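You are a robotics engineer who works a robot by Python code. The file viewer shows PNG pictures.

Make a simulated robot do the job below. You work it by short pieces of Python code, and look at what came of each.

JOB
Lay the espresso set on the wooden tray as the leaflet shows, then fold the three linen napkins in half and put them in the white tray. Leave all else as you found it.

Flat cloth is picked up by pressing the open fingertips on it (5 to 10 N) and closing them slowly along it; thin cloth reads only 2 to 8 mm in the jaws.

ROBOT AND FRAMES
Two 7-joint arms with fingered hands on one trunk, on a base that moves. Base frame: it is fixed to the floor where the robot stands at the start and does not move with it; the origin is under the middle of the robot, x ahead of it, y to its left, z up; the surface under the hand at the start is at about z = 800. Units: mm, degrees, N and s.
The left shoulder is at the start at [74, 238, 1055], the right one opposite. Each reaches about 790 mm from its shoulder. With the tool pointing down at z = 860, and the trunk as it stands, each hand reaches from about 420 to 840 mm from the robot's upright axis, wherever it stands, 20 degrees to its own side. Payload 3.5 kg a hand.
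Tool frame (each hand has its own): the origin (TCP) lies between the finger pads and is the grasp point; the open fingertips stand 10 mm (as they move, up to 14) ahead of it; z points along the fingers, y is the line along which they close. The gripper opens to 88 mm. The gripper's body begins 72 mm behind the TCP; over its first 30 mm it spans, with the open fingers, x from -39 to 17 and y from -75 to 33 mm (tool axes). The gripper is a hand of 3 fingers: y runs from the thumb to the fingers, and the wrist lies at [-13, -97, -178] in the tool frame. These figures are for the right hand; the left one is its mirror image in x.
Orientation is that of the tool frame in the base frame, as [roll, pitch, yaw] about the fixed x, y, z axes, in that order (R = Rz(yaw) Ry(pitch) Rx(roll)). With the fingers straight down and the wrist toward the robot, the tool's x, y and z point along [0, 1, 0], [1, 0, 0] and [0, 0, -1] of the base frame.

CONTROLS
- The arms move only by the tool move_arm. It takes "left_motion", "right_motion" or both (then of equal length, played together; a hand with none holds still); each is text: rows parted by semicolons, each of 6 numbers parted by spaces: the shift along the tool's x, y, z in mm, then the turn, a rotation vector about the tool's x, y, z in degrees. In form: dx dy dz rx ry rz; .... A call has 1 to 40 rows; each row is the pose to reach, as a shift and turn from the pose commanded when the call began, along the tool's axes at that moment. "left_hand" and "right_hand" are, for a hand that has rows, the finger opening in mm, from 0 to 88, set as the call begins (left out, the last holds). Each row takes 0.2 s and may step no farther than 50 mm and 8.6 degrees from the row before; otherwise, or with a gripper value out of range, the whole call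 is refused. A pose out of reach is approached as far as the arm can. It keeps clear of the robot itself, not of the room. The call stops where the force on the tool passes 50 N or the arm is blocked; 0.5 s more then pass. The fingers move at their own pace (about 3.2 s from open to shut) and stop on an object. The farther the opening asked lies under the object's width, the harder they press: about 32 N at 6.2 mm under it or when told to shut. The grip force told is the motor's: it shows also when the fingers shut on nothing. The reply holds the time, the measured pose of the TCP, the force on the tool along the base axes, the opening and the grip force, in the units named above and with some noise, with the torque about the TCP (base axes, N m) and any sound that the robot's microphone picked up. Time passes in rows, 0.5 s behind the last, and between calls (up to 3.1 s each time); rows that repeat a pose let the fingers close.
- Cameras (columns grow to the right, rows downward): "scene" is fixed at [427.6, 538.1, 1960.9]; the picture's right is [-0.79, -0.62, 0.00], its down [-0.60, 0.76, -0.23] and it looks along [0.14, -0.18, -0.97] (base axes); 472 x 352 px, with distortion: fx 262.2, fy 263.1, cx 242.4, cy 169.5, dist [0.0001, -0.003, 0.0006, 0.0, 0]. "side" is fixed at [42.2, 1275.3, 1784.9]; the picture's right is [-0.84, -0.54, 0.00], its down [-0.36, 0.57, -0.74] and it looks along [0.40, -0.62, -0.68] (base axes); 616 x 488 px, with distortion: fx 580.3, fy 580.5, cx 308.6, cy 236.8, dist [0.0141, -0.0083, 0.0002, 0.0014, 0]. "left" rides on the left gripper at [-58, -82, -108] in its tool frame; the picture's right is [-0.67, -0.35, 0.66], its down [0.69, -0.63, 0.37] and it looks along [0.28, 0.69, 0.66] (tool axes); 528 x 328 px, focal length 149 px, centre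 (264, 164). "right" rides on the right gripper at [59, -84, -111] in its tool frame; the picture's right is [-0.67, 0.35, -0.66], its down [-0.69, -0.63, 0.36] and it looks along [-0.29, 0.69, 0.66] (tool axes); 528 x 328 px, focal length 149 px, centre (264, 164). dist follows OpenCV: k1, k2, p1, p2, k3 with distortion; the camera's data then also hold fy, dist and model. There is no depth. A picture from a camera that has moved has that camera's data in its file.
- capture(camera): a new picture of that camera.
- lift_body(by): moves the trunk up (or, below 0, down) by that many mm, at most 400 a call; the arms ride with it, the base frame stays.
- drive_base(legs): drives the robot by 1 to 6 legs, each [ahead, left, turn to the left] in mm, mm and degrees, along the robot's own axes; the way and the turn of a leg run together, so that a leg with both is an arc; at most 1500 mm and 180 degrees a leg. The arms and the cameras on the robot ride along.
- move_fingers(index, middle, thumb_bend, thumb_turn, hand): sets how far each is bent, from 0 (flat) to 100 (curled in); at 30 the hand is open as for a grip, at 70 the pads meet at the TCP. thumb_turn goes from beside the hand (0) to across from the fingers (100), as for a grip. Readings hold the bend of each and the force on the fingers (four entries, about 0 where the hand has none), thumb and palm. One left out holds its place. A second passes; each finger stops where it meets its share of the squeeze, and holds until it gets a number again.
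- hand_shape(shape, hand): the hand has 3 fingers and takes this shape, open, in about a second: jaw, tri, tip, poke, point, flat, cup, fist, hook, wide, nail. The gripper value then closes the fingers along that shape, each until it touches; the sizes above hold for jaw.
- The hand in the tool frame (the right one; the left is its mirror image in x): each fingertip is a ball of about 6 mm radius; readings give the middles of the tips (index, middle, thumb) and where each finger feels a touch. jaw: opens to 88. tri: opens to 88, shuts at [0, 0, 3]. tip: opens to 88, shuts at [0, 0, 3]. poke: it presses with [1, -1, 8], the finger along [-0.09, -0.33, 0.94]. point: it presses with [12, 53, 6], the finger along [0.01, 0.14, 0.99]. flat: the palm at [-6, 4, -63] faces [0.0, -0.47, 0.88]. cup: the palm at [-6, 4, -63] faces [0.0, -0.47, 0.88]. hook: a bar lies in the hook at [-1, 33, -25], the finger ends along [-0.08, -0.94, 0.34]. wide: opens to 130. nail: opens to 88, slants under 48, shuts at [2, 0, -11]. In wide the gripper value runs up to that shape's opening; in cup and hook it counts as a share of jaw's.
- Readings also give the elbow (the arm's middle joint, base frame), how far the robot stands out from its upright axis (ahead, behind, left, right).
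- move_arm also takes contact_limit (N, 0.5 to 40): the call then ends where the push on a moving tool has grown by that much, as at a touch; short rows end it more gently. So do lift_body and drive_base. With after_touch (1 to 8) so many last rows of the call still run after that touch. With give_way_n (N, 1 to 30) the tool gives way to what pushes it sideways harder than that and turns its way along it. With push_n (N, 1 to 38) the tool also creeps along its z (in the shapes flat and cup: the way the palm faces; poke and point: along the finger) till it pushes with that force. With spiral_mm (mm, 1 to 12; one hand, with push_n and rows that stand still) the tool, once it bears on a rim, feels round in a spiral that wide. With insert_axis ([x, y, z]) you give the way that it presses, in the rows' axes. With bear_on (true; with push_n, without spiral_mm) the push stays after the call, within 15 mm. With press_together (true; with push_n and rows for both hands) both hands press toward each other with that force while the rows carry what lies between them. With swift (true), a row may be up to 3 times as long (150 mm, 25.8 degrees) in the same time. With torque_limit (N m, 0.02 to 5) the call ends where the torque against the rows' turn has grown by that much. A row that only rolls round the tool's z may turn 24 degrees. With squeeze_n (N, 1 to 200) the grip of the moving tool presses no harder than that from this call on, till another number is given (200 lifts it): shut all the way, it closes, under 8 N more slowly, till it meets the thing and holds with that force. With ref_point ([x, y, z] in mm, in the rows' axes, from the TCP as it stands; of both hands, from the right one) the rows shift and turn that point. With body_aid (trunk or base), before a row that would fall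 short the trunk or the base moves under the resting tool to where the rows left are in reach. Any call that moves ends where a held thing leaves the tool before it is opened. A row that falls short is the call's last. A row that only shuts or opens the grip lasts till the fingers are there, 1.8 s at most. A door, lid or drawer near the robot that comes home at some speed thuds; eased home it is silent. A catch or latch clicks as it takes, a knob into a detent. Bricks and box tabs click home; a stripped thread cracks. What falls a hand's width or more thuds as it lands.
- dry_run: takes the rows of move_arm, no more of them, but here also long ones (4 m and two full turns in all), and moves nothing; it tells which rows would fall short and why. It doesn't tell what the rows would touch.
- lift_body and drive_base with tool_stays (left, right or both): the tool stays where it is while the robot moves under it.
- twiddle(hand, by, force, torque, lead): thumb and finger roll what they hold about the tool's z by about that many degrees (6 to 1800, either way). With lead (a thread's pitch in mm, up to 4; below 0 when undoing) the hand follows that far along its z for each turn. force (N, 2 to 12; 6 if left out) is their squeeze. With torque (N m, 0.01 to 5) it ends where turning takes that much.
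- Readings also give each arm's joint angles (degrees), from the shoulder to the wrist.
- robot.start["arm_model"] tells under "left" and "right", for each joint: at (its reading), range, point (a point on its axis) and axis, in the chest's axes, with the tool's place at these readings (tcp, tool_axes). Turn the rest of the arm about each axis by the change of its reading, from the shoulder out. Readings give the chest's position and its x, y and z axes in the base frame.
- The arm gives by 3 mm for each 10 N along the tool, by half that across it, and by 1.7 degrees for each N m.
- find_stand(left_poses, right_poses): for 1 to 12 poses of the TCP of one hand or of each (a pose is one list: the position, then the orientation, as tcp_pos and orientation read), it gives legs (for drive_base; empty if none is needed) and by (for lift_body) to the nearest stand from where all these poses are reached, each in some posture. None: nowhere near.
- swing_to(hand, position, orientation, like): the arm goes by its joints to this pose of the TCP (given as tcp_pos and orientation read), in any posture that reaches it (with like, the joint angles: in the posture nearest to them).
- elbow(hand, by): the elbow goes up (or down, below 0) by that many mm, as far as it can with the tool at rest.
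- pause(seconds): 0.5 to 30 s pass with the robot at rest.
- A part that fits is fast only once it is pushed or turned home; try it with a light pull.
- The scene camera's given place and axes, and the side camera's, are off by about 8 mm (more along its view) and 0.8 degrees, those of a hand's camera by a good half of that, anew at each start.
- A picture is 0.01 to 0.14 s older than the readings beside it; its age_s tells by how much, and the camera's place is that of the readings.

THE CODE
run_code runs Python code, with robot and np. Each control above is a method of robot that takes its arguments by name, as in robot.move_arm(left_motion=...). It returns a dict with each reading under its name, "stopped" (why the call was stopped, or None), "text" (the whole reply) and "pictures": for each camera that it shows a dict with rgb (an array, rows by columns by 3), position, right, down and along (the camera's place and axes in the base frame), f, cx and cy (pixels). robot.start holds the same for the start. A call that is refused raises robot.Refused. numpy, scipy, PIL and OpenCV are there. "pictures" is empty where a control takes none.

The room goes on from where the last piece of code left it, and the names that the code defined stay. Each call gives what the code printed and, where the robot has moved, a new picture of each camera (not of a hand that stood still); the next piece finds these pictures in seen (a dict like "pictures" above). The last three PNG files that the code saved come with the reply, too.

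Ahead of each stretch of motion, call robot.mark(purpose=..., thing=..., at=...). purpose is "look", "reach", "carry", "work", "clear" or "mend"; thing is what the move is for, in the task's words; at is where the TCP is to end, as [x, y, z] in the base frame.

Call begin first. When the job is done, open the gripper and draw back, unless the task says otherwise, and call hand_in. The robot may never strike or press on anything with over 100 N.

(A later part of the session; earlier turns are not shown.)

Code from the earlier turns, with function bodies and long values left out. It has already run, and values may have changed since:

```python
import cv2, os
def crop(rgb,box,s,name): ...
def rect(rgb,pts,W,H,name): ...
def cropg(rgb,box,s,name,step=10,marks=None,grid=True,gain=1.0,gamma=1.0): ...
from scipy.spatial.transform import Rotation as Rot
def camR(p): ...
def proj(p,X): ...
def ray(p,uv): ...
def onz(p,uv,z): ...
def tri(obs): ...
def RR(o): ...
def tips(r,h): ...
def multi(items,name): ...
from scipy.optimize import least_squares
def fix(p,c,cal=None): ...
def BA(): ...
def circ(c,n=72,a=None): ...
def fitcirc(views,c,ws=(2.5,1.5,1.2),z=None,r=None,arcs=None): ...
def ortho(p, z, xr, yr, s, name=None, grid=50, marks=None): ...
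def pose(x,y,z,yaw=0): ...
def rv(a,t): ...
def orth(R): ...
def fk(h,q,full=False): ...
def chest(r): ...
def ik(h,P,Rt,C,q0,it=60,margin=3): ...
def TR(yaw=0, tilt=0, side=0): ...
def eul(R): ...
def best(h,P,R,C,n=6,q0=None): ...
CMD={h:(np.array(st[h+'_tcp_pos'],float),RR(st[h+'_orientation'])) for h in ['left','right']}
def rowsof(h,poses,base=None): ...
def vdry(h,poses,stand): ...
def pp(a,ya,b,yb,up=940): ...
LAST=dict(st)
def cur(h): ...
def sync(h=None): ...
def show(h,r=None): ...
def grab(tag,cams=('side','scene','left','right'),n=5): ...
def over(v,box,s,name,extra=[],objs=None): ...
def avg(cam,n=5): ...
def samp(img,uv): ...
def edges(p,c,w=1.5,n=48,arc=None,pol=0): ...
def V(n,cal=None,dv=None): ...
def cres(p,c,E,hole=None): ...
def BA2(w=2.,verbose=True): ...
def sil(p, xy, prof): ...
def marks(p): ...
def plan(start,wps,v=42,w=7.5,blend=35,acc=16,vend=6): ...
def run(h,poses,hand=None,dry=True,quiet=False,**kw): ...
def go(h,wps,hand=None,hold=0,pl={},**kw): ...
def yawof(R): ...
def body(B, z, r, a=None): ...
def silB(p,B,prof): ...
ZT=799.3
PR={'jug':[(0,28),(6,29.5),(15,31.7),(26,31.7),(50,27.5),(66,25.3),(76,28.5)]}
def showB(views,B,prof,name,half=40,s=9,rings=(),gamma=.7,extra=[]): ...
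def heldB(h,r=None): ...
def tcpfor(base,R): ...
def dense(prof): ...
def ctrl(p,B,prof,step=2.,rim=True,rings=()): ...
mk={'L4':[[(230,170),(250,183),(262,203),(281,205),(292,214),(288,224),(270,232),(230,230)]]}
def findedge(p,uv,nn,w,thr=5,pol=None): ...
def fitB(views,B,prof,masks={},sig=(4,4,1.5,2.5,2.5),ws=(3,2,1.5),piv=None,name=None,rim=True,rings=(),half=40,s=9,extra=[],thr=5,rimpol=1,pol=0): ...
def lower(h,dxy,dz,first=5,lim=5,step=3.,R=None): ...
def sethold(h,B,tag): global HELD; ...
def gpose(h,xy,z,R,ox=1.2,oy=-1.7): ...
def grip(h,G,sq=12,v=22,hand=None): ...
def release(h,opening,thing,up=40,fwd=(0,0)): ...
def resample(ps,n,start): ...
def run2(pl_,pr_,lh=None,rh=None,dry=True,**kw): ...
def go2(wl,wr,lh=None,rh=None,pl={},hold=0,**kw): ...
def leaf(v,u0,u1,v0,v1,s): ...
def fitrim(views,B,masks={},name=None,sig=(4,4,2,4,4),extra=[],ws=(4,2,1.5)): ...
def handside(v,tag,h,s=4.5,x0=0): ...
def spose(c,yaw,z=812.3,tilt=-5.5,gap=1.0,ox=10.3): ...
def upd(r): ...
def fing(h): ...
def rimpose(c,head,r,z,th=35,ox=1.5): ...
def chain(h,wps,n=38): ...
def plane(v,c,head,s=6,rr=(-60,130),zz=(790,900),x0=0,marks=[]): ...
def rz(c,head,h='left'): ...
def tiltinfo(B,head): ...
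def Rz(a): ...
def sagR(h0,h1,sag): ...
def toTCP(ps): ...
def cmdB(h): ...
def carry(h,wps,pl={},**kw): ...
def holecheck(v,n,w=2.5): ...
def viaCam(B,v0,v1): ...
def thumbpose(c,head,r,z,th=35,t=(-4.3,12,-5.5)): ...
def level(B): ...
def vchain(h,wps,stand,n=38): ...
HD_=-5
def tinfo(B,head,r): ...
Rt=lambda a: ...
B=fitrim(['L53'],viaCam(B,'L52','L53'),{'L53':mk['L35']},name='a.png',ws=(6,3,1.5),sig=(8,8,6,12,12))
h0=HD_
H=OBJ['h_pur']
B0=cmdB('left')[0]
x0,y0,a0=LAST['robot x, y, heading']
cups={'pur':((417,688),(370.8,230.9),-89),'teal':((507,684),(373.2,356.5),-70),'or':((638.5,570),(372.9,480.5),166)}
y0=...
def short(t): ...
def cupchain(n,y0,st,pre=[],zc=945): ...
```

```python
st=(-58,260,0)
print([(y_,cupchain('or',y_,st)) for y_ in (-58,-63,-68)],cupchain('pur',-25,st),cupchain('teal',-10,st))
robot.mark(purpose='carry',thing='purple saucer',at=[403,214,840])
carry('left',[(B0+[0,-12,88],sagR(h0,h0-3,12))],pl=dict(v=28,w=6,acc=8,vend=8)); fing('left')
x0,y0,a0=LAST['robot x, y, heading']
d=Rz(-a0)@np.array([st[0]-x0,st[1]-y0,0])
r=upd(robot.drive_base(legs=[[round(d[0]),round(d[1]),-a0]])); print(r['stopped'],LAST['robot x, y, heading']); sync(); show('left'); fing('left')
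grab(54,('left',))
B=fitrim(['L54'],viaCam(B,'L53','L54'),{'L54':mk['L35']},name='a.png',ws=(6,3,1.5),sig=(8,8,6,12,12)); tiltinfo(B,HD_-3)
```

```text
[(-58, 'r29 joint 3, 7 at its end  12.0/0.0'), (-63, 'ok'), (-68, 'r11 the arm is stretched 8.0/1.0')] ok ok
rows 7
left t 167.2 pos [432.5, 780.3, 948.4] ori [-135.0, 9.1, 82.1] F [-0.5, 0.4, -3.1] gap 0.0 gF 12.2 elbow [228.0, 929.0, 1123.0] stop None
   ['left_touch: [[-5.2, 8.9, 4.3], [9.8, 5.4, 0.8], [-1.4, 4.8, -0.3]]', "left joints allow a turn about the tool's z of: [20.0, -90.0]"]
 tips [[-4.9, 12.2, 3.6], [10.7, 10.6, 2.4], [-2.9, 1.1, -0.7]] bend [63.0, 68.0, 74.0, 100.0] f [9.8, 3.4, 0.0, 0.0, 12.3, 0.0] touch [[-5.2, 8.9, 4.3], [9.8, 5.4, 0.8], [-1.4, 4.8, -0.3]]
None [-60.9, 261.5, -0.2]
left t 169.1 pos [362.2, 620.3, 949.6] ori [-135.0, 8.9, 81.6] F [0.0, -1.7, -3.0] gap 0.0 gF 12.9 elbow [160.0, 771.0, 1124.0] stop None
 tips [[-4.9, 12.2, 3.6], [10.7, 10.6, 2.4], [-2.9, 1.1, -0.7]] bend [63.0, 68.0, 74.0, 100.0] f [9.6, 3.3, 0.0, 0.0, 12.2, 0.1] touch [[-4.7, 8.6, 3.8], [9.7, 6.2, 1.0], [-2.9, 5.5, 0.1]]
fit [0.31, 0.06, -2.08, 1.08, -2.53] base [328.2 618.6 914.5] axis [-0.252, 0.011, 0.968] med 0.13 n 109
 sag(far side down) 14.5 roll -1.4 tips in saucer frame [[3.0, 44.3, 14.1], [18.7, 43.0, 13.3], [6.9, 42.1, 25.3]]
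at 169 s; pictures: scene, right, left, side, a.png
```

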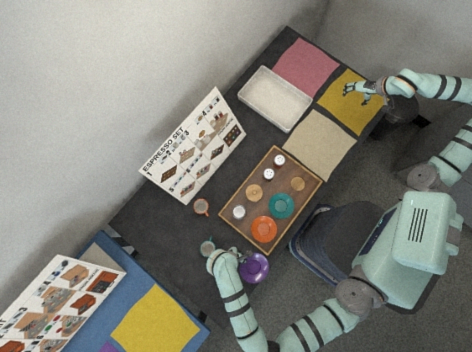

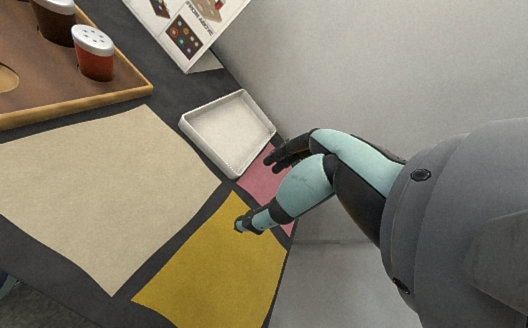

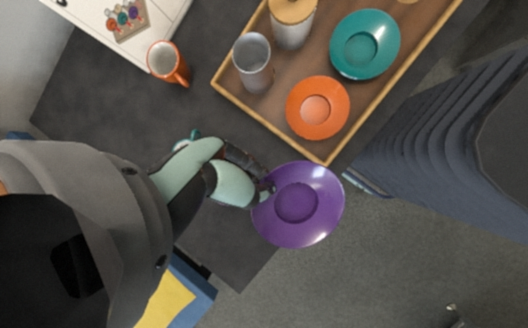

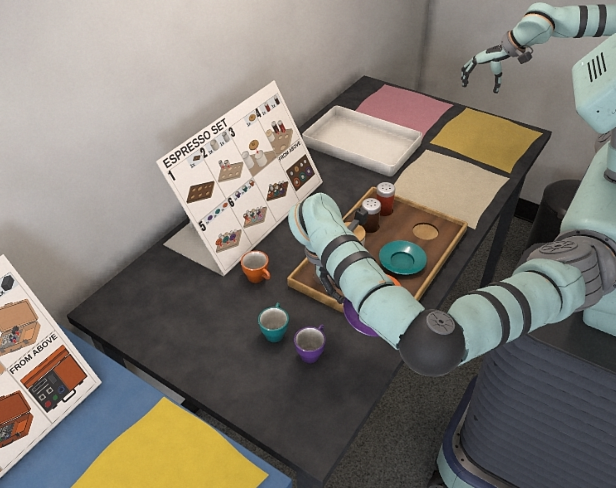

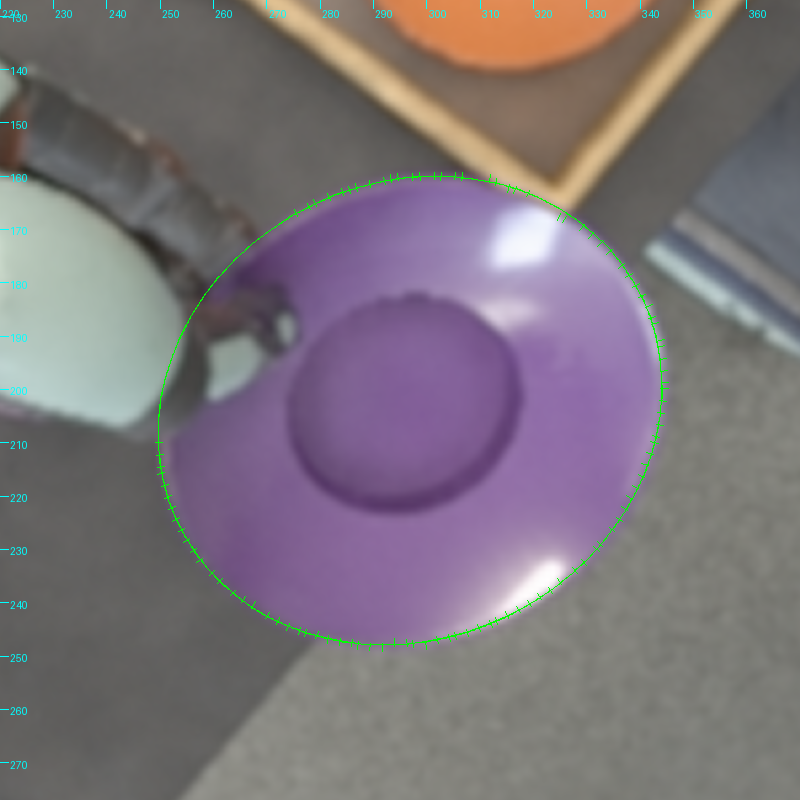

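```python
Bq=level(B); sethold('left',Bq,54); h0=LAST['left_orientation'][2]-90; print(h0)
h0=-8; h1=-40
sync('left')
carry('left',[(np.array([H[0],H[1],912]),sagR(h0,h1,11)),(np.array([H[0],H[1],830]),sagR(h0,h1,11))],pl=dict(v=30,w=6.2,acc=7,blend=42,vend=4)); fing('left')
grab(55)
B=fitrim(['L55'],viaCam(B,'L54','L55'),{'L55':mk['L35']},name='a.png',ws=(6,3,1.5),sig=(8,8,6,12,12)); tiltinfo(B,h1)
```

```text
-8.400000000000006
rows 21
left t 173.7 pos [403.7, 214.0, 862.2] ori [-131.7, 10.2, 50.0] F [-1.5, -1.4, -1.4] gap 0.0 gF 12.1 elbow [338.0, 456.0, 1040.0] stop None
   ['left_touch: [[-5.2, 8.7, 3.3], [9.2, 6.1, 1.0], [-2.1, 4.7, -0.2]]', "left joints allow a turn about the tool's z of: [60.0, -60.0]"]
 tips [[-4.9, 12.2, 3.6], [10.7, 10.6, 2.4], [-2.9, 1.1, -0.7]] bend [63.0, 68.0, 74.0, 100.0] f [9.4, 3.3, 0.1, 0.0, 12.1, 0.0] touch [[-5.2, 8.7, 3.3], [9.2, 6.1, 1.0], [-2.1, 4.7, -0.2]]
fit [-0.81, 0.9, -2.37, 0.02, -1.4] base [371.4 232.9 827.2] axis [-0.173, 0.123, 0.977] med 0.38 n 111
 sag(far side down) 12.2 roll -1.0 tips in saucer frame [[26.9, 37.9, 15.1], [39.4, 28.5, 14.0], [29.2, 34.0, 26.2]]
at 174 s; pictures: scene, left, side, a.png
```

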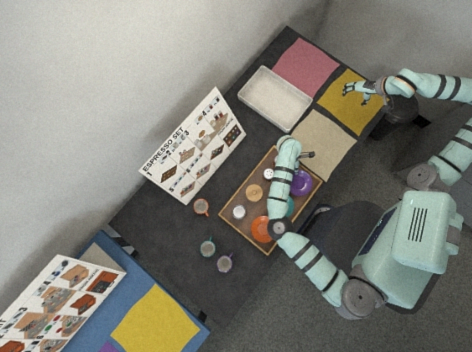

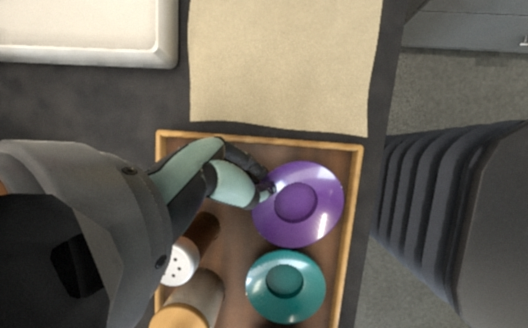

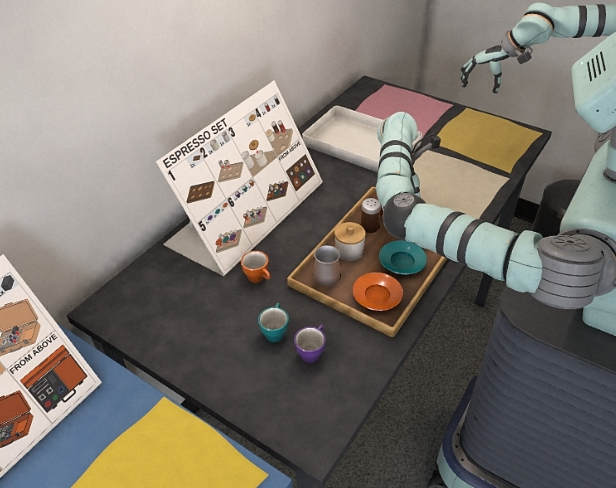

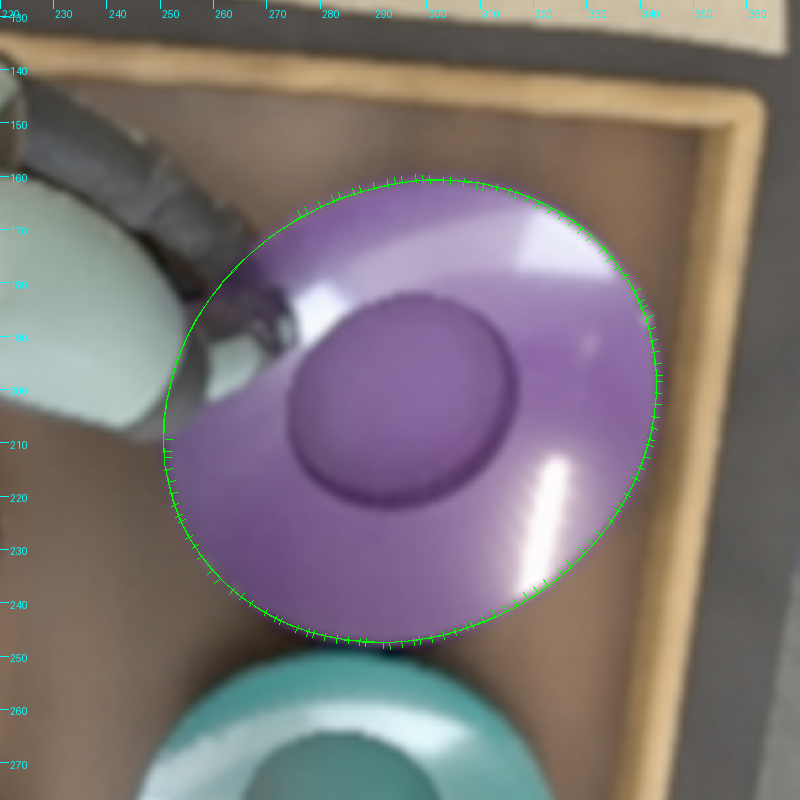

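```python
Bt=fitrim(['L55'],(np.array([373.2,356.5,807.8]),np.eye(3)),{},sig=(4,4,.3,.3,.3))
B2=fitrim(['L55','scene55'],B,{'L55':mk['L35'],'scene55':[[(280,160),(298,160),(294,200),(280,200)]]},name='a.png',ws=(2,1.5)); tiltinfo(B2,h1)
```

```text
fit [-1.87, 2.14, -0.99, 0.15, -0.02] base [371.3 358.7 806.8] axis [-0.0, -0.003, 1.0] med 0.19 n 114
fit [0.05, -0.09, 0.15, -0.07, -0.02] base [371.5 232.7 827.4] axis [-0.173, 0.124, 0.977] med 0.31 n 134
 sag(far side down) 12.3 roll -0.9 tips in saucer frame [[26.8, 37.8, 14.9], [39.4, 28.4, 13.9], [29.1, 33.9, 26.1]]
at 174 s; pictures: a.png
```

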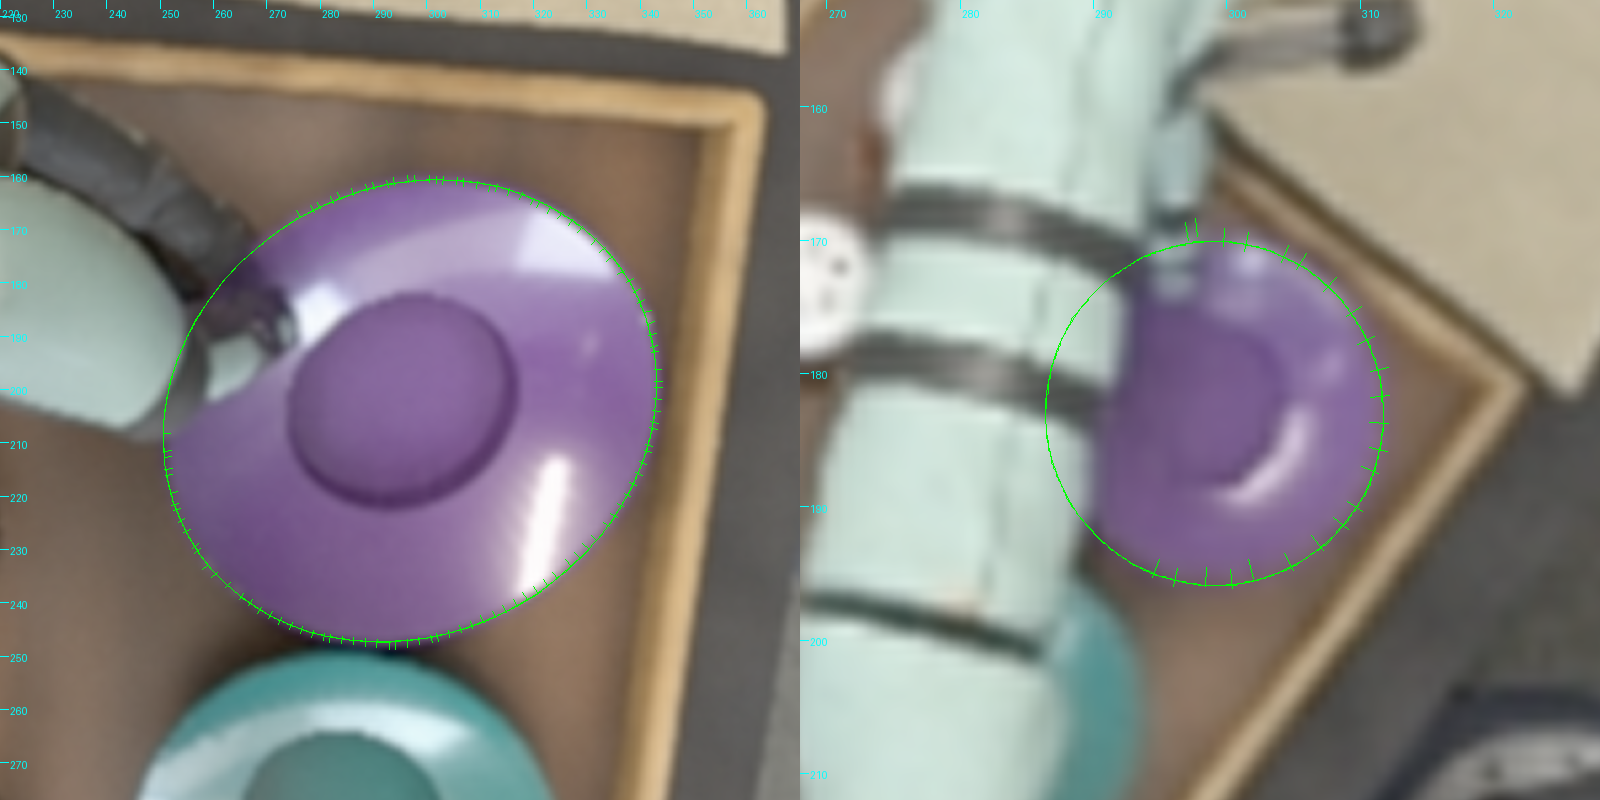

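```python
sync('left'); P,R=CMD['left']; d=TR(h1)[:,1]; e=np.array([-0.7,-1.5,0])
ps=[(P+e+[0,0,-6],R),(P+e+[0,0,-10],R),(P+e+[0,0,-13.5],R)]+[(P+e+[0,0,-13.5-k*2.8]+d*k*1.05,R) for k in (1,2,3,4)]
r=run('left',ps,contact_limit=6); fing('left')
grab(56,('left',))
B=fitrim(['L56'],(np.array([370.8,231.5,808.5]),sagR(h1,h1,3)),{'L56':mk['L35']},name='a.png',ws=(7,4,2,1.5),sig=(8,8,6,12,12)); tiltinfo(B,h1)
Bt=fitrim(['L56'],(np.array([373.2,356.5,807.8]),np.eye(3)),{},sig=(4,4,.3,.3,.3))
```

```text
left t 175.6 pos [406.0, 209.7, 837.5] ori [-131.6, 10.2, 50.1] F [-2.6, -0.7, -1.3] gap 0.0 gF 12.2 elbow [334.0, 448.0, 1026.0] stop None
   ['left_touch: [[-5.0, 9.0, 4.1], [10.2, 5.5, 1.3], [-1.8, 4.8, -0.6]]', "left joints allow a turn about the tool's z of: [50.0, -60.0]"]
 tips [[-4.9, 12.2, 3.6], [11.0, 9.4, 0.6], [-2.9, 1.1, -0.7]] bend [63.0, 68.0, 74.0, 100.0] f [9.2, 3.3, 0.1, 0.0, 12.7, 0.0] touch [[-5.0, 9.0, 4.1], [10.2, 5.5, 1.3], [-1.8, 4.8, -0.6]]
fit [0.05, -0.17, 0.34, -1.79, -1.5] base [371.4 230.7 808.9] axis [-0.066, 0.065, 0.996] med 0.2 n 121
 sag(far side down) 5.3 roll 0.4 tips in saucer frame [[-0.8, 46.9, 13.9], [15.6, 47.4, 15.1], [3.1, 43.7, 24.9]]
fit [-1.84, 2.71, -1.3, 1.05, 0.02] base [371.4 359.6 806.5] axis [0.0, -0.018, 1.0] med 0.19 n 83
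at 176 s; pictures: scene, left, side, a.png
```

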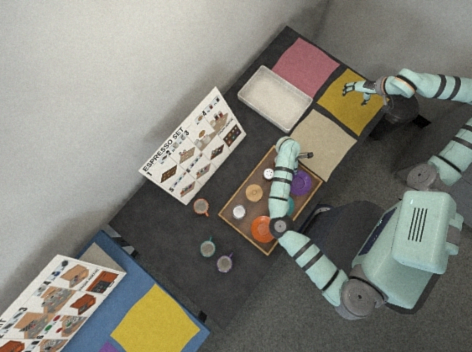

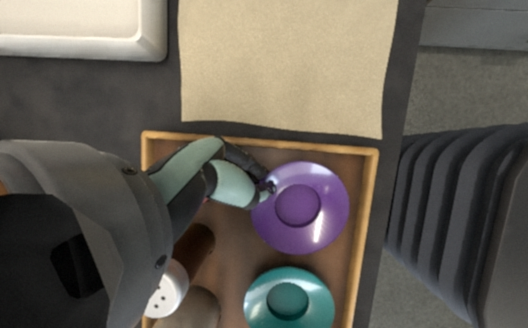

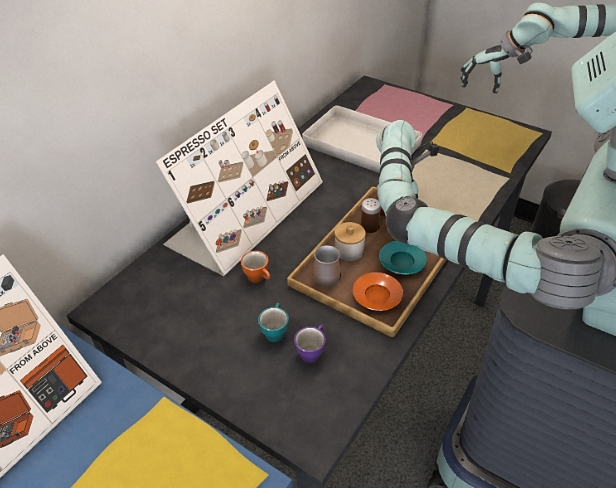

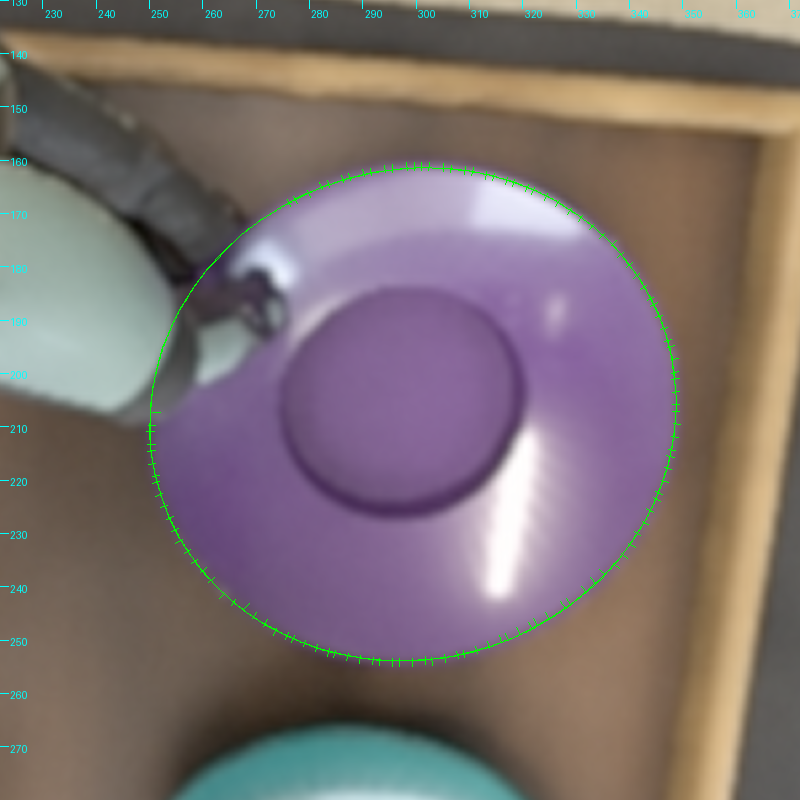

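```python
print(rz(np.array([371.4,230.7]),h1))
P,R=CMD['left']; d=TR(h1)[:,1]
robot.mark(purpose='clear',thing='purple saucer',at=[round(float(v)) for v in P+d*20+[0,0,60]])
r=upd(robot.move_fingers(index=57,middle=58,thumb_bend=66,hand='left')); fing('left'); print(rz(np.array([371.4,230.7]),h1)); show('left')
grab(57,('left',))
B=fitrim(['L57'],(np.array([370.8,231.5,807]),sagR(h1,h1,1)),{'L57':mk['L35']},name='a.png',ws=(7,4,2,1.5),sig=(8,8,6,12,12)); tiltinfo(B,h1)
```

```text
[[ -0.7  45.4 827. ]
 [ 15.7  45.8 828.2]
 [  3.2  41.3 837.7]]
 tips [[-4.3, 20.8, 4.8], [11.8, 19.3, -0.7], [-1.1, -10.0, 2.3]] bend [56.0, 60.0, 63.0, 100.0] f [0.3, 14.8, 0.0, 0.1, 0.1, 0.0] touch [None, [15.3, 36.9, -3.6], None]
[[ -3.8  50.1 824.4]
 [ 12.9  53.2 826.3]
 [  3.7  31.2 848. ]]
left t 176.8 pos [404.2, 208.1, 842.0] ori [-132.2, 10.2, 49.9] F [-6.6, -2.2, 12.1] gap 15.5 gF 7.5 elbow [334.0, 447.0, 1027.0] stop None
fit [-0.94, 1.39, 0.61, -1.57, -0.54] base [370.1 232.3 807.6] axis [-0.023, 0.039, 0.999] med 0.1 n 114
 sag(far side down) 2.4 roll 0.9 tips in saucer frame [[-4.4, 52.8, 14.5], [12.3, 56.0, 16.5], [2.8, 35.0, 38.9]]
at 177 s; pictures: scene, left, side, a.png
```

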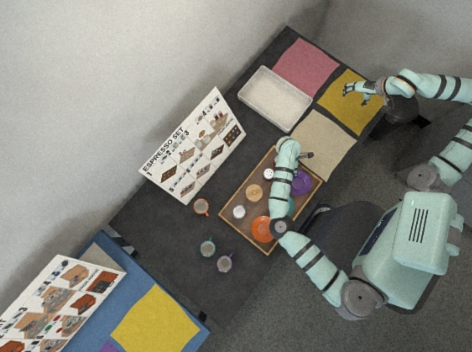

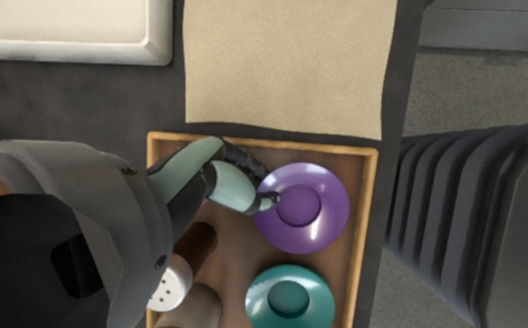

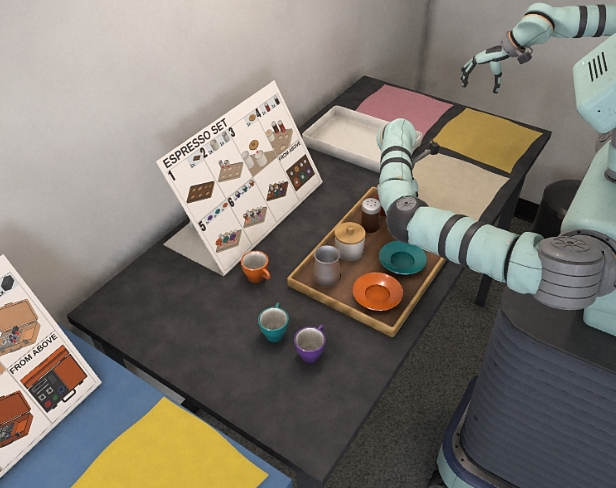

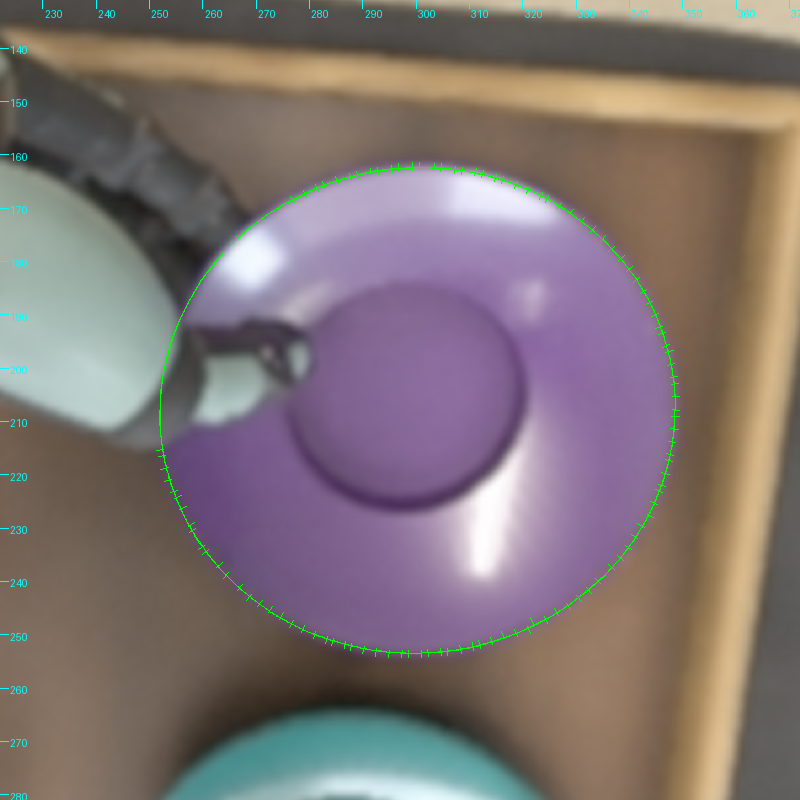

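```python
sync('left'); P,R=CMD['left']; d=TR(h1)[:,1]; ax=TR(h1)[:,0]
Rt=lambda a:Rot.from_rotvec(np.radians(a)*ax).as_matrix()
ps=[(P+d*5+[0,0,1.2],R),(P+d*11+[0,0,2.2],R),(P+d*16+[0,0,5],Rt(-1)@R),(P+d*18+[0,0,15],Rt(-4)@R),(P+d*17+[0,0,34],Rt(-9)@R),(P+d*13+[0,0,58],Rt(-15)@R),(P+d*8+[0,8,78],Rt(-21)@R)]
run('left',ps); fing('left')
grab(58)
B=fitrim(['L58','scene58'],(np.array([370.8,231.5,807.5]),np.eye(3)),{'scene58':[[(280,160),(298,160),(294,200),(280,200)]]},name='a.png',ws=(4,2,1.5),sig=(8,8,6,12,12))
Bt=fitrim(['L58'],(np.array([373.2,356.5,807.8]),np.eye(3)),{},sig=(4,4,2,2,2))
```

```text
left t 180.0 pos [412.2, 212.5, 915.8] ori [-152.7, 9.5, 46.5] F [-0.8, -0.7, -0.5] gap 17.2 gF 0.0 elbow [342.0, 514.0, 1052.0] stop None
   ["left joints allow a turn about the tool's z of: [80.0, -90.0]"]
 tips [[-4.9, 20.6, 3.8], [5.3, 31.0, 3.1], [0.1, -10.9, 2.6]] bend [56.0, 47.0, 67.0, 100.0] f [0.1, 0.0, 0.0, 0.0, 0.1, 0.0] touch None
fit [1.05, -0.09, -1.44, 1.65, 6.96] base [369.3 232.  806.2] axis [0.121, -0.029, 0.992] med 0.11 n 124
fit [-1.27, 2.14, -2.79, -0.26, 0.09] base [371.9 358.5 805. ] axis [0.002, 0.004, 1.0] med 0.09 n 90
at 180 s; pictures: scene, left, side, a.png
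```

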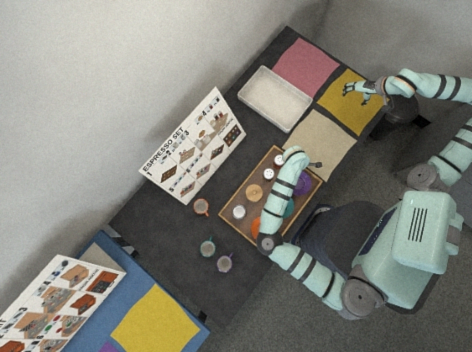

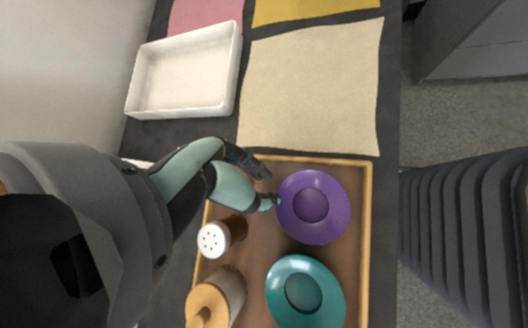

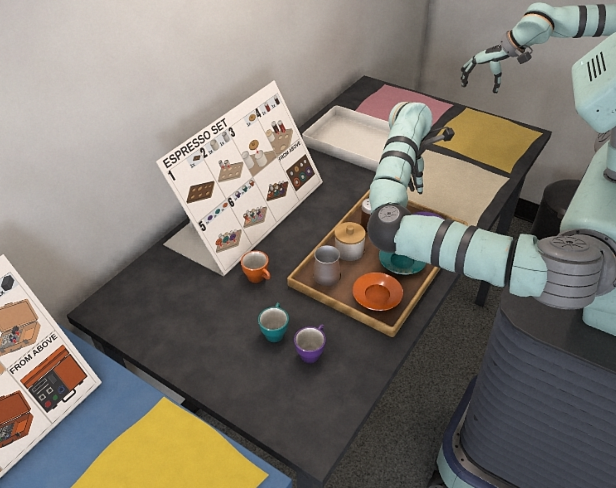

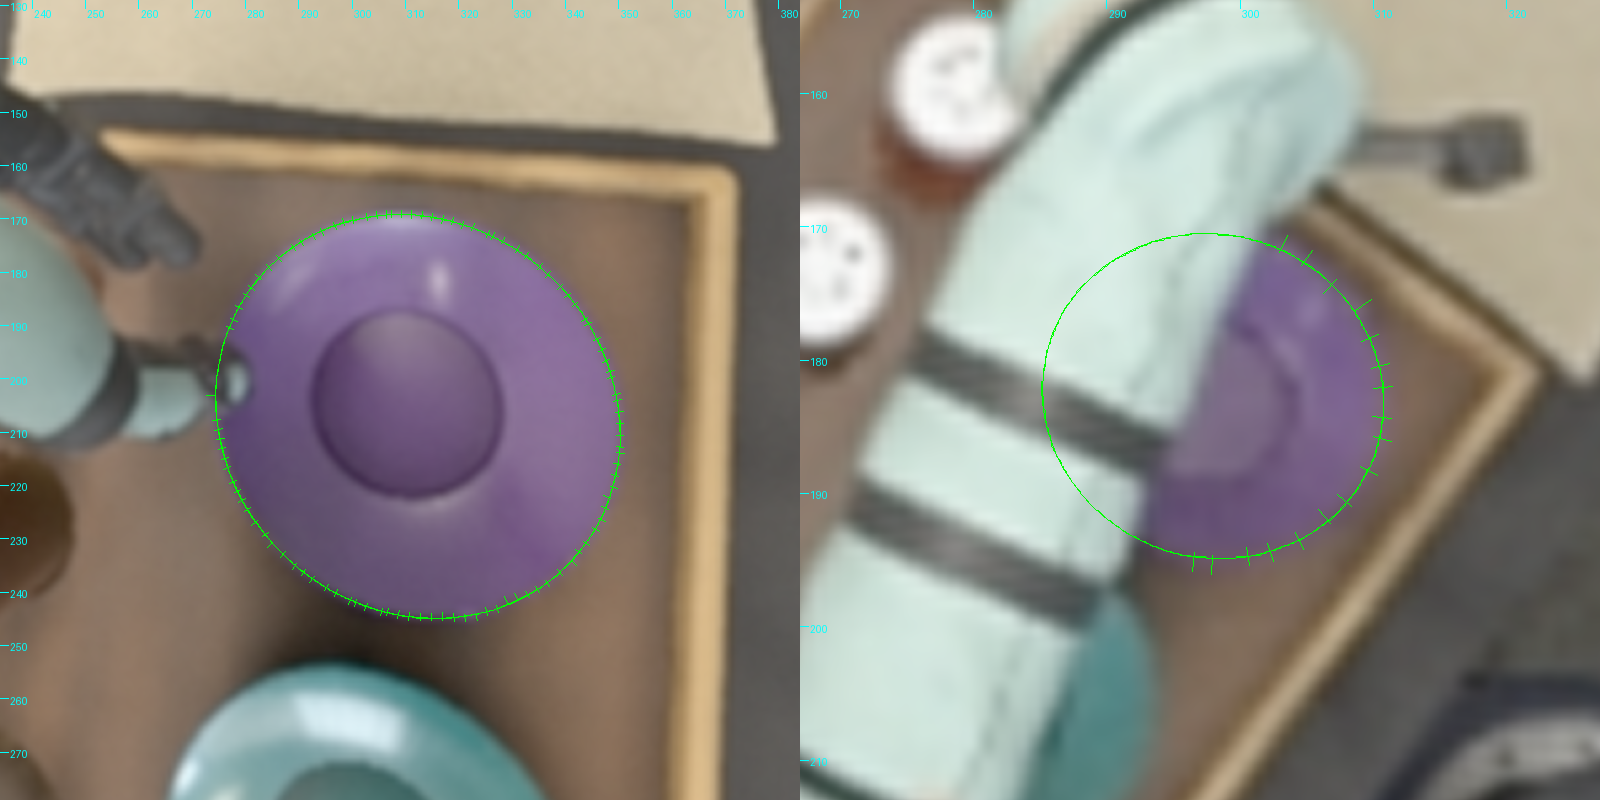

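```python
p=V('L58')
def ringfit(view,B,free=True,name=None,mask=[]):
    p=V(view); a=np.linspace(0,2*np.pi,72,endpoint=False)
    def model(x,r,z):
        R=Rot.from_rotvec(np.radians([x[3],x[4],0])).as_matrix()@B[1]; piv=np.array([0,0,21.])
        b=B[0]+B[1]@piv+x[:3]-R@piv
        return b,R,b+np.c_[r*np.cos(a),r*np.sin(a),np.full(len(a),z)]@R.T
    x=np.zeros(5)
    for w in (3,2,1.5):
        E=[]
        for r,z,pol in ((55.1,21.0,0),):
            uv=proj(p,model(x,r,z)[2]); t=np.roll(uv,-1,0)-np.roll(uv,1,0); N=np.c_[t[:,1],-t[:,0]]; N/=np.linalg.norm(N,axis=1)[:,None]
            if (N*(uv-uv.mean(0))).sum()<0: N=-N
            e,ok=findedge(p,uv,N,w,5,np.full(len(a),pol))
            for poly in mask: ok&=np.array([cv2.pointPolygonTest(np.float32(poly),(float(u),float(v)),False)<0 for u,v in uv])
            E.append((r,z,N,e,ok))
        res=lambda x: np.concatenate([((proj(p,model(x,r,z)[2])-e)*N).sum(1)[ok]/.3 for r,z,N,e,ok in E]+[x[3:]/(20 if free else .01)])
        so=least_squares(res,x,loss='soft_l1'); x=so.x
    b,R,_=model(x,1,1); print('base',b,'axis',np.round(R[:,2],3).tolist(),'cost',round(so.cost,1),'n',len(so.fun))
    return b,R
m=[[(240,150),(283,150),(283,212),(240,212)]]
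Ba=ringfit('L58',(np.array([370.8,231.5,806]),np.eye(3)),True,mask=m); Bb=ringfit('L58',(np.array([370.8,231.5,806]),np.eye(3)),False,mask=m)
def ring(B,r,z): a=np.linspace(0,2*np.pi,90); return B[0]+np.c_[r*np.cos(a),r*np.sin(a),np.full(90,z)]@B[1].T
multi([(p['rgb'],(262,157,362,257),8,dict(marks=[proj(p,ring(Bx,55.1,21)),proj(p,ring(Bx,27.3,11.4))],gamma=.7)) for Bx in (Ba,Bb)],'a.png')
cropg(p['rgb'],(250,160,380,328),6,'b.png',marks=[proj(p,ring(Bt,55.1,21)),proj(p,ring(Bt,27.3,11.4))],gamma=.7)
```

```text
base [369.4 232.1 806.7] axis [0.12, -0.038, 0.992] cost 11.2 n 62
base [370.6 231.9 806.3] axis [0.0, -0.0, 1.0] cost 18.3 n 63
at 180 s; pictures: a.png, b.png
```

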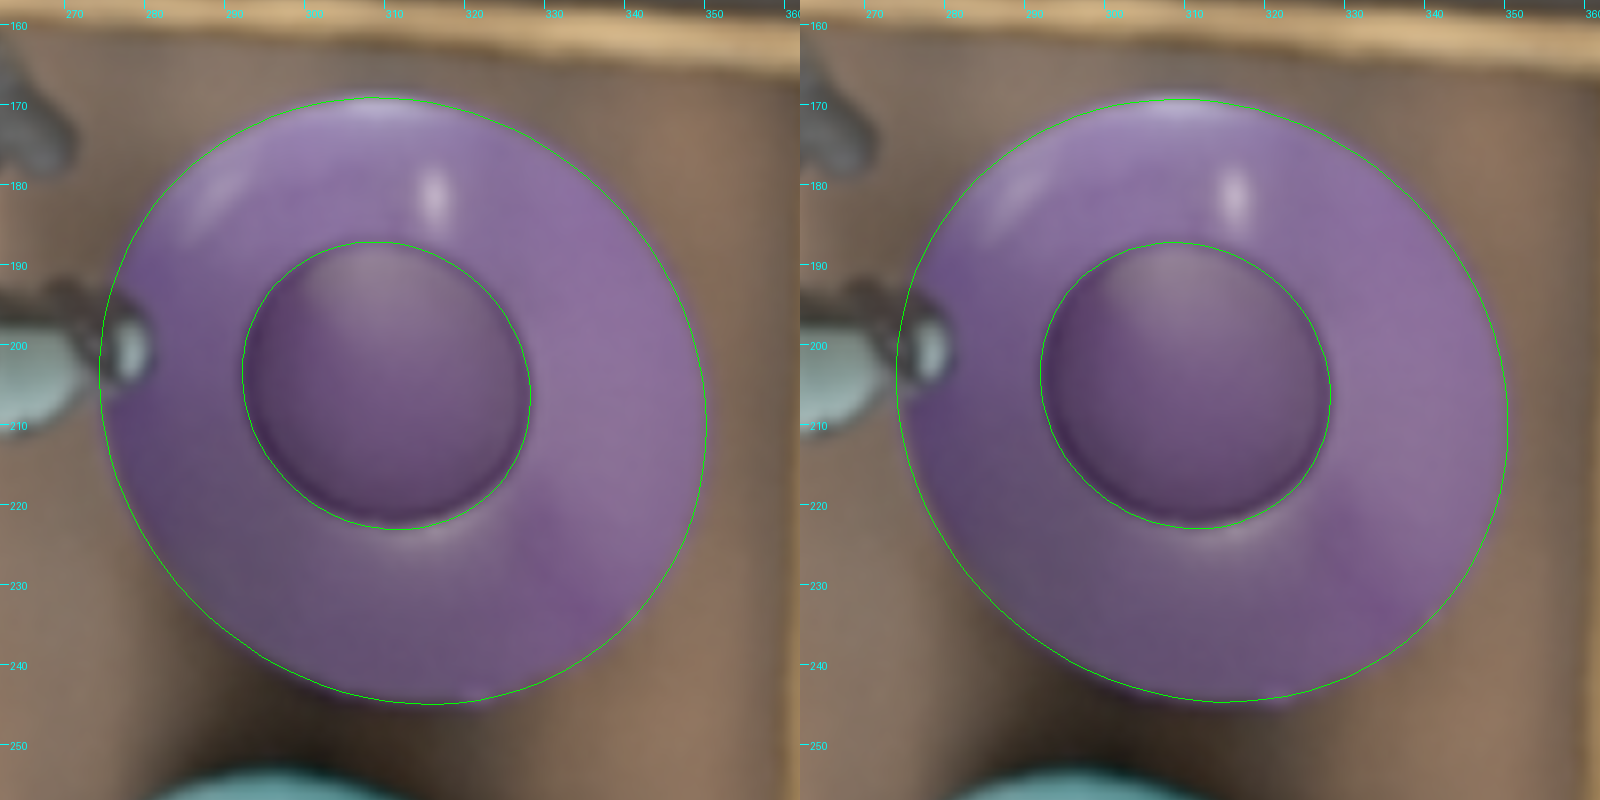

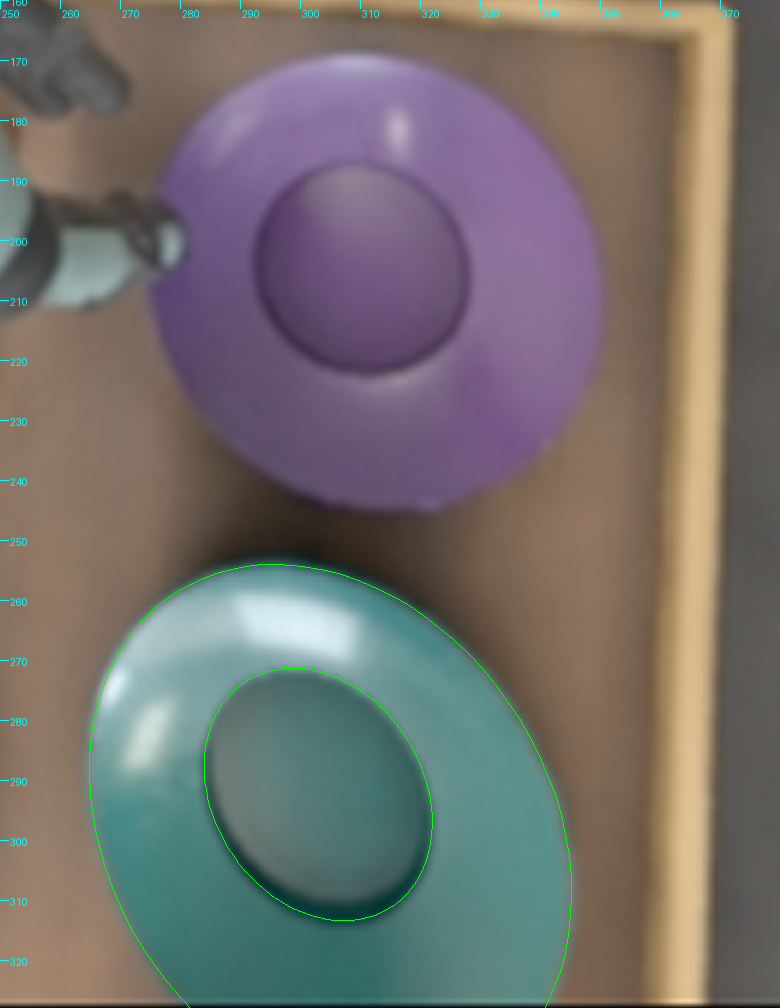

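```python
PR['cup']=[(0,18),(6,19),(25,27),(56,31.5)]
def cupmarks(p,B,hd=None):
    m=silB(p,B,PR['cup'])+[proj(p,ring(B,PR['cup'][-1][1],PR['cup'][-1][0]))]
    if hd is not None:
        u=np.array([np.cos(np.radians(hd)),np.sin(np.radians(hd)),0])
        m.append(proj(p,B[0]+np.array([r*u+[0,0,z] for r,z in [(30,48),(42,48),(49,40),(45,27),(27,20)]])@B[1].T))
    return m
def cupshow(items,name='a.png',half=40):
    it=[]
    for v,B,hd in items:
        p=V(v); c_=proj(p,B[0]+B[1][:,2]*30)[0].astype(int); hh=int(half*(1.5 if v[0] in 'LR' else .45 if v.startswith('scene') else .75))
        it.append((p['rgb'],(c_[0]-hh,c_[1]-hh,c_[0]+hh,c_[1]+hh),260/hh,dict(marks=cupmarks(p,B,hd),gamma=.7)))
    multi(it,name)
CB={n:(np.array([*cups[n][0],ZT]),np.eye(3)) for n in cups}
cupshow([('side58',CB['pur'],-89),('L52',CB['pur'],-89),('scene58',CB['pur'],-89)],'a.png')
cupshow([('side58',CB['teal'],-70),('L52',CB['teal'],-70),('scene58',CB['teal'],-70)],'b.png')
cupshow([('side58',CB['or'],166),('L54',CB['or'],166),('scene58',CB['or'],166)],'c.png')
```

```text
at 180 s; pictures: a.png, b.png, c.png
```

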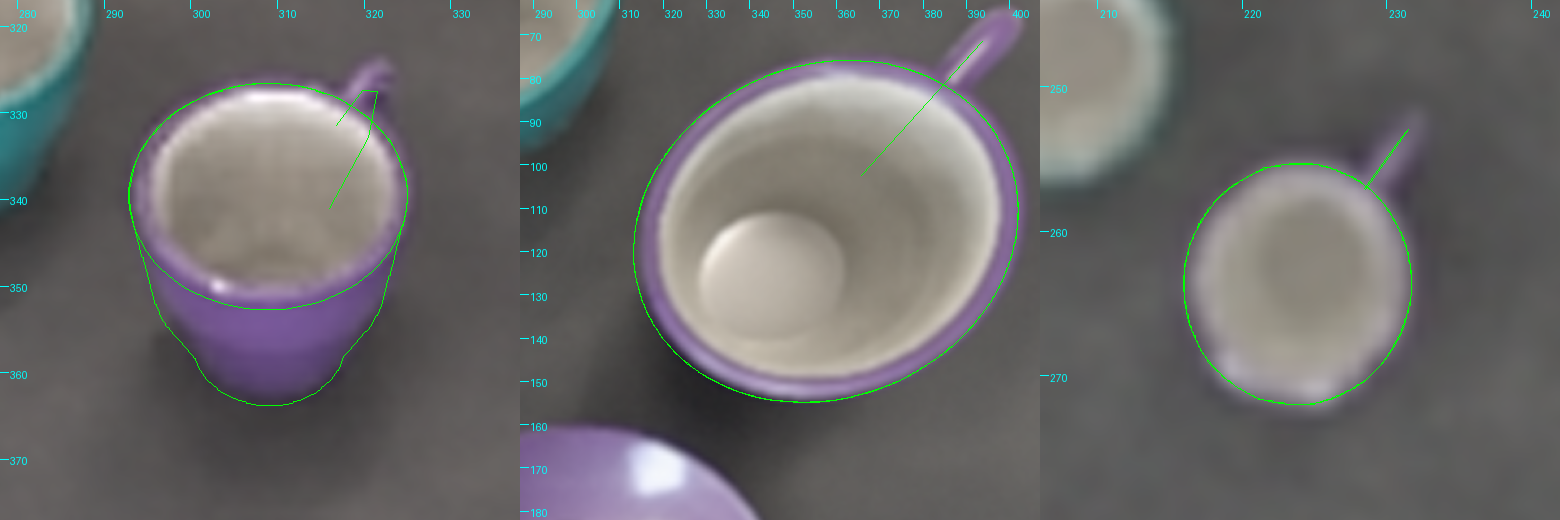

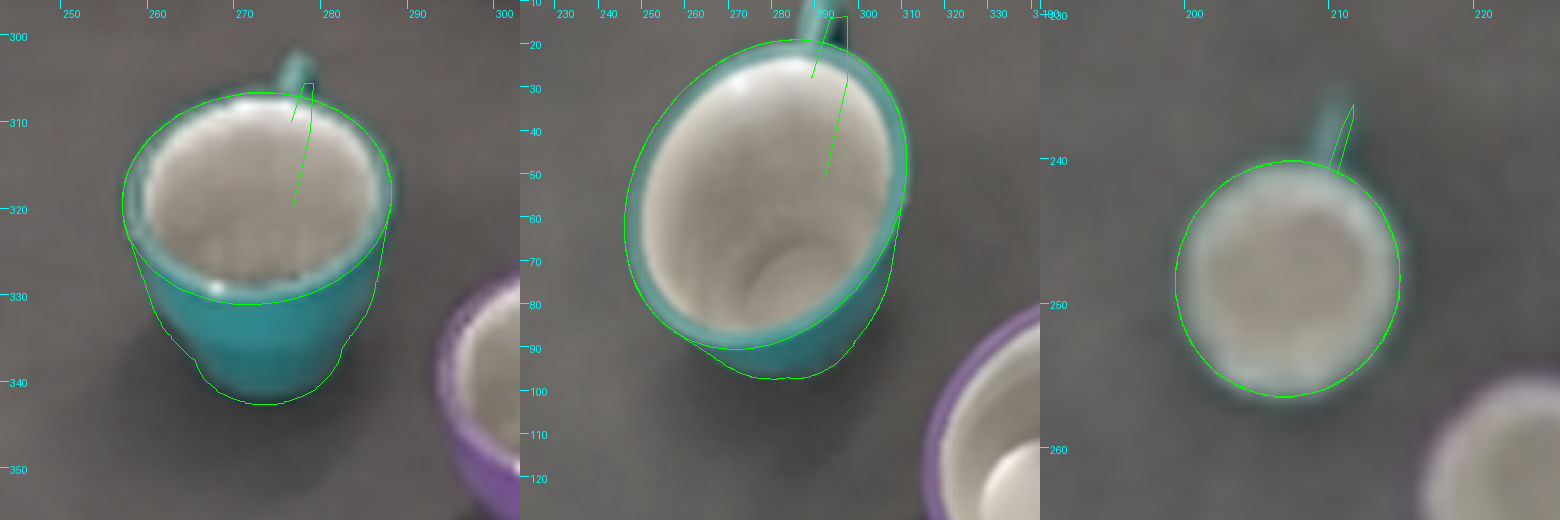

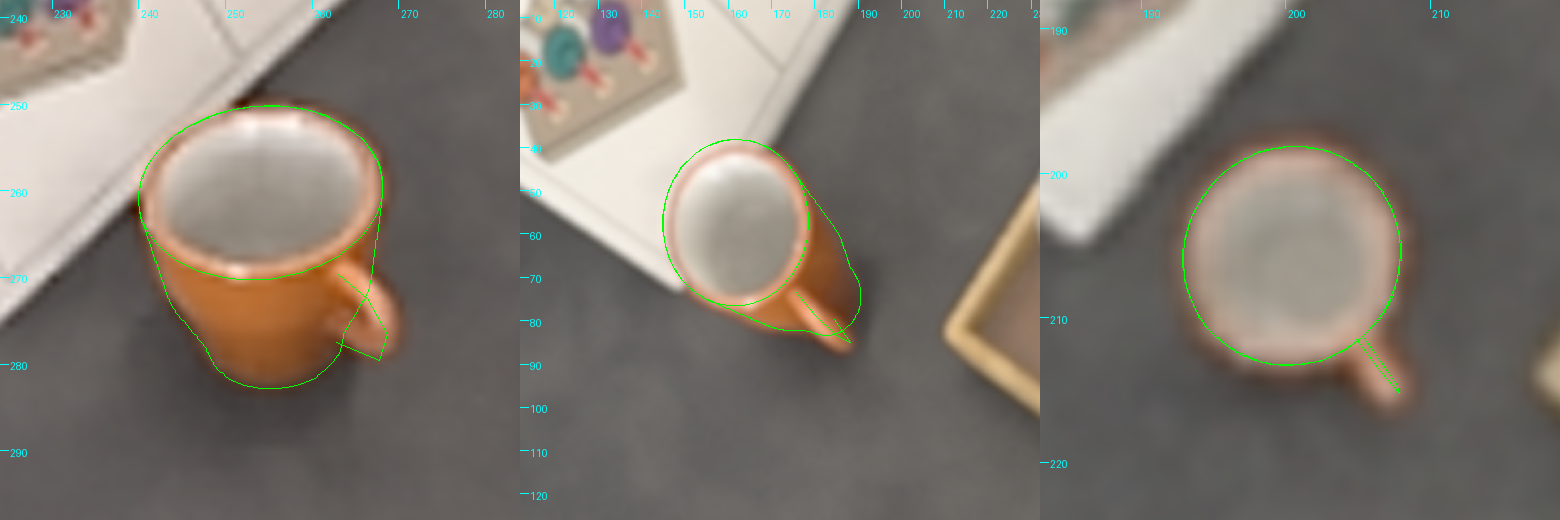

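```python
G=gpose('left',cups['pur'][0],849,TR(-40),oy=-0.5)
robot.mark(purpose='reach',thing='purple cup',at=[round(float(v)) for v in G[0]])
sync('left')
wps=[(np.array([405,330,935]),TR(-40,-8)),(np.array([G[0][0],G[0][1],925]),G[1]),(G[0]+[0,0,33],G[1])]
print(chain('left',wps+[G]))
go('left',wps,hand=77,squeeze_n=12,pl=dict(v=42,blend=40)); fing('left')
grab(59)
B=fitB(['L59'],CB['pur'],PR['cup'],masks={},name='a.png',rimpol=0,sig=(4,4,1.5,.3,.3))
Bsp=fitrim(['side59','scene59'],(np.array([370.8,231.5,807.5]),np.eye(3)),{},name='b.png',ws=(3,2,1.5),sig=(8,8,6,12,12))
```

```text
every row is in reach
left t 184.2 pos [418.2, 686.1, 880.7] ori [179.8, 0.1, 50.0] F [0.6, 1.5, -0.8] gap 78.5 gF 0.0 elbow [70.0, 792.0, 1002.0] stop None
   ["left joints allow a turn about the tool's z of: [70.0, -120.0]"]
 tips [[-4.8, 44.0, 3.9], [9.8, 43.9, 4.2], [0.7, -45.0, 3.4]] bend [35.0, 35.0, 33.0, 98.0] f [0.1, 0.0, 0.0, 0.0, 0.0, 0.0] touch None
fit [4.66, -1.26, -8.26, 0.19, 0.15] base [421.5 686.9 791. ] axis [0.003, -0.003, 1.0] med 0.36 n 81
fit [0.21, -0.94, 0.21, 0.11, -0.24] base [371.1 230.6 807.7] axis [-0.004, -0.002, 1.0] med 0.13 n 94
at 184 s; pictures: scene, left, side, a.png, b.png
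```

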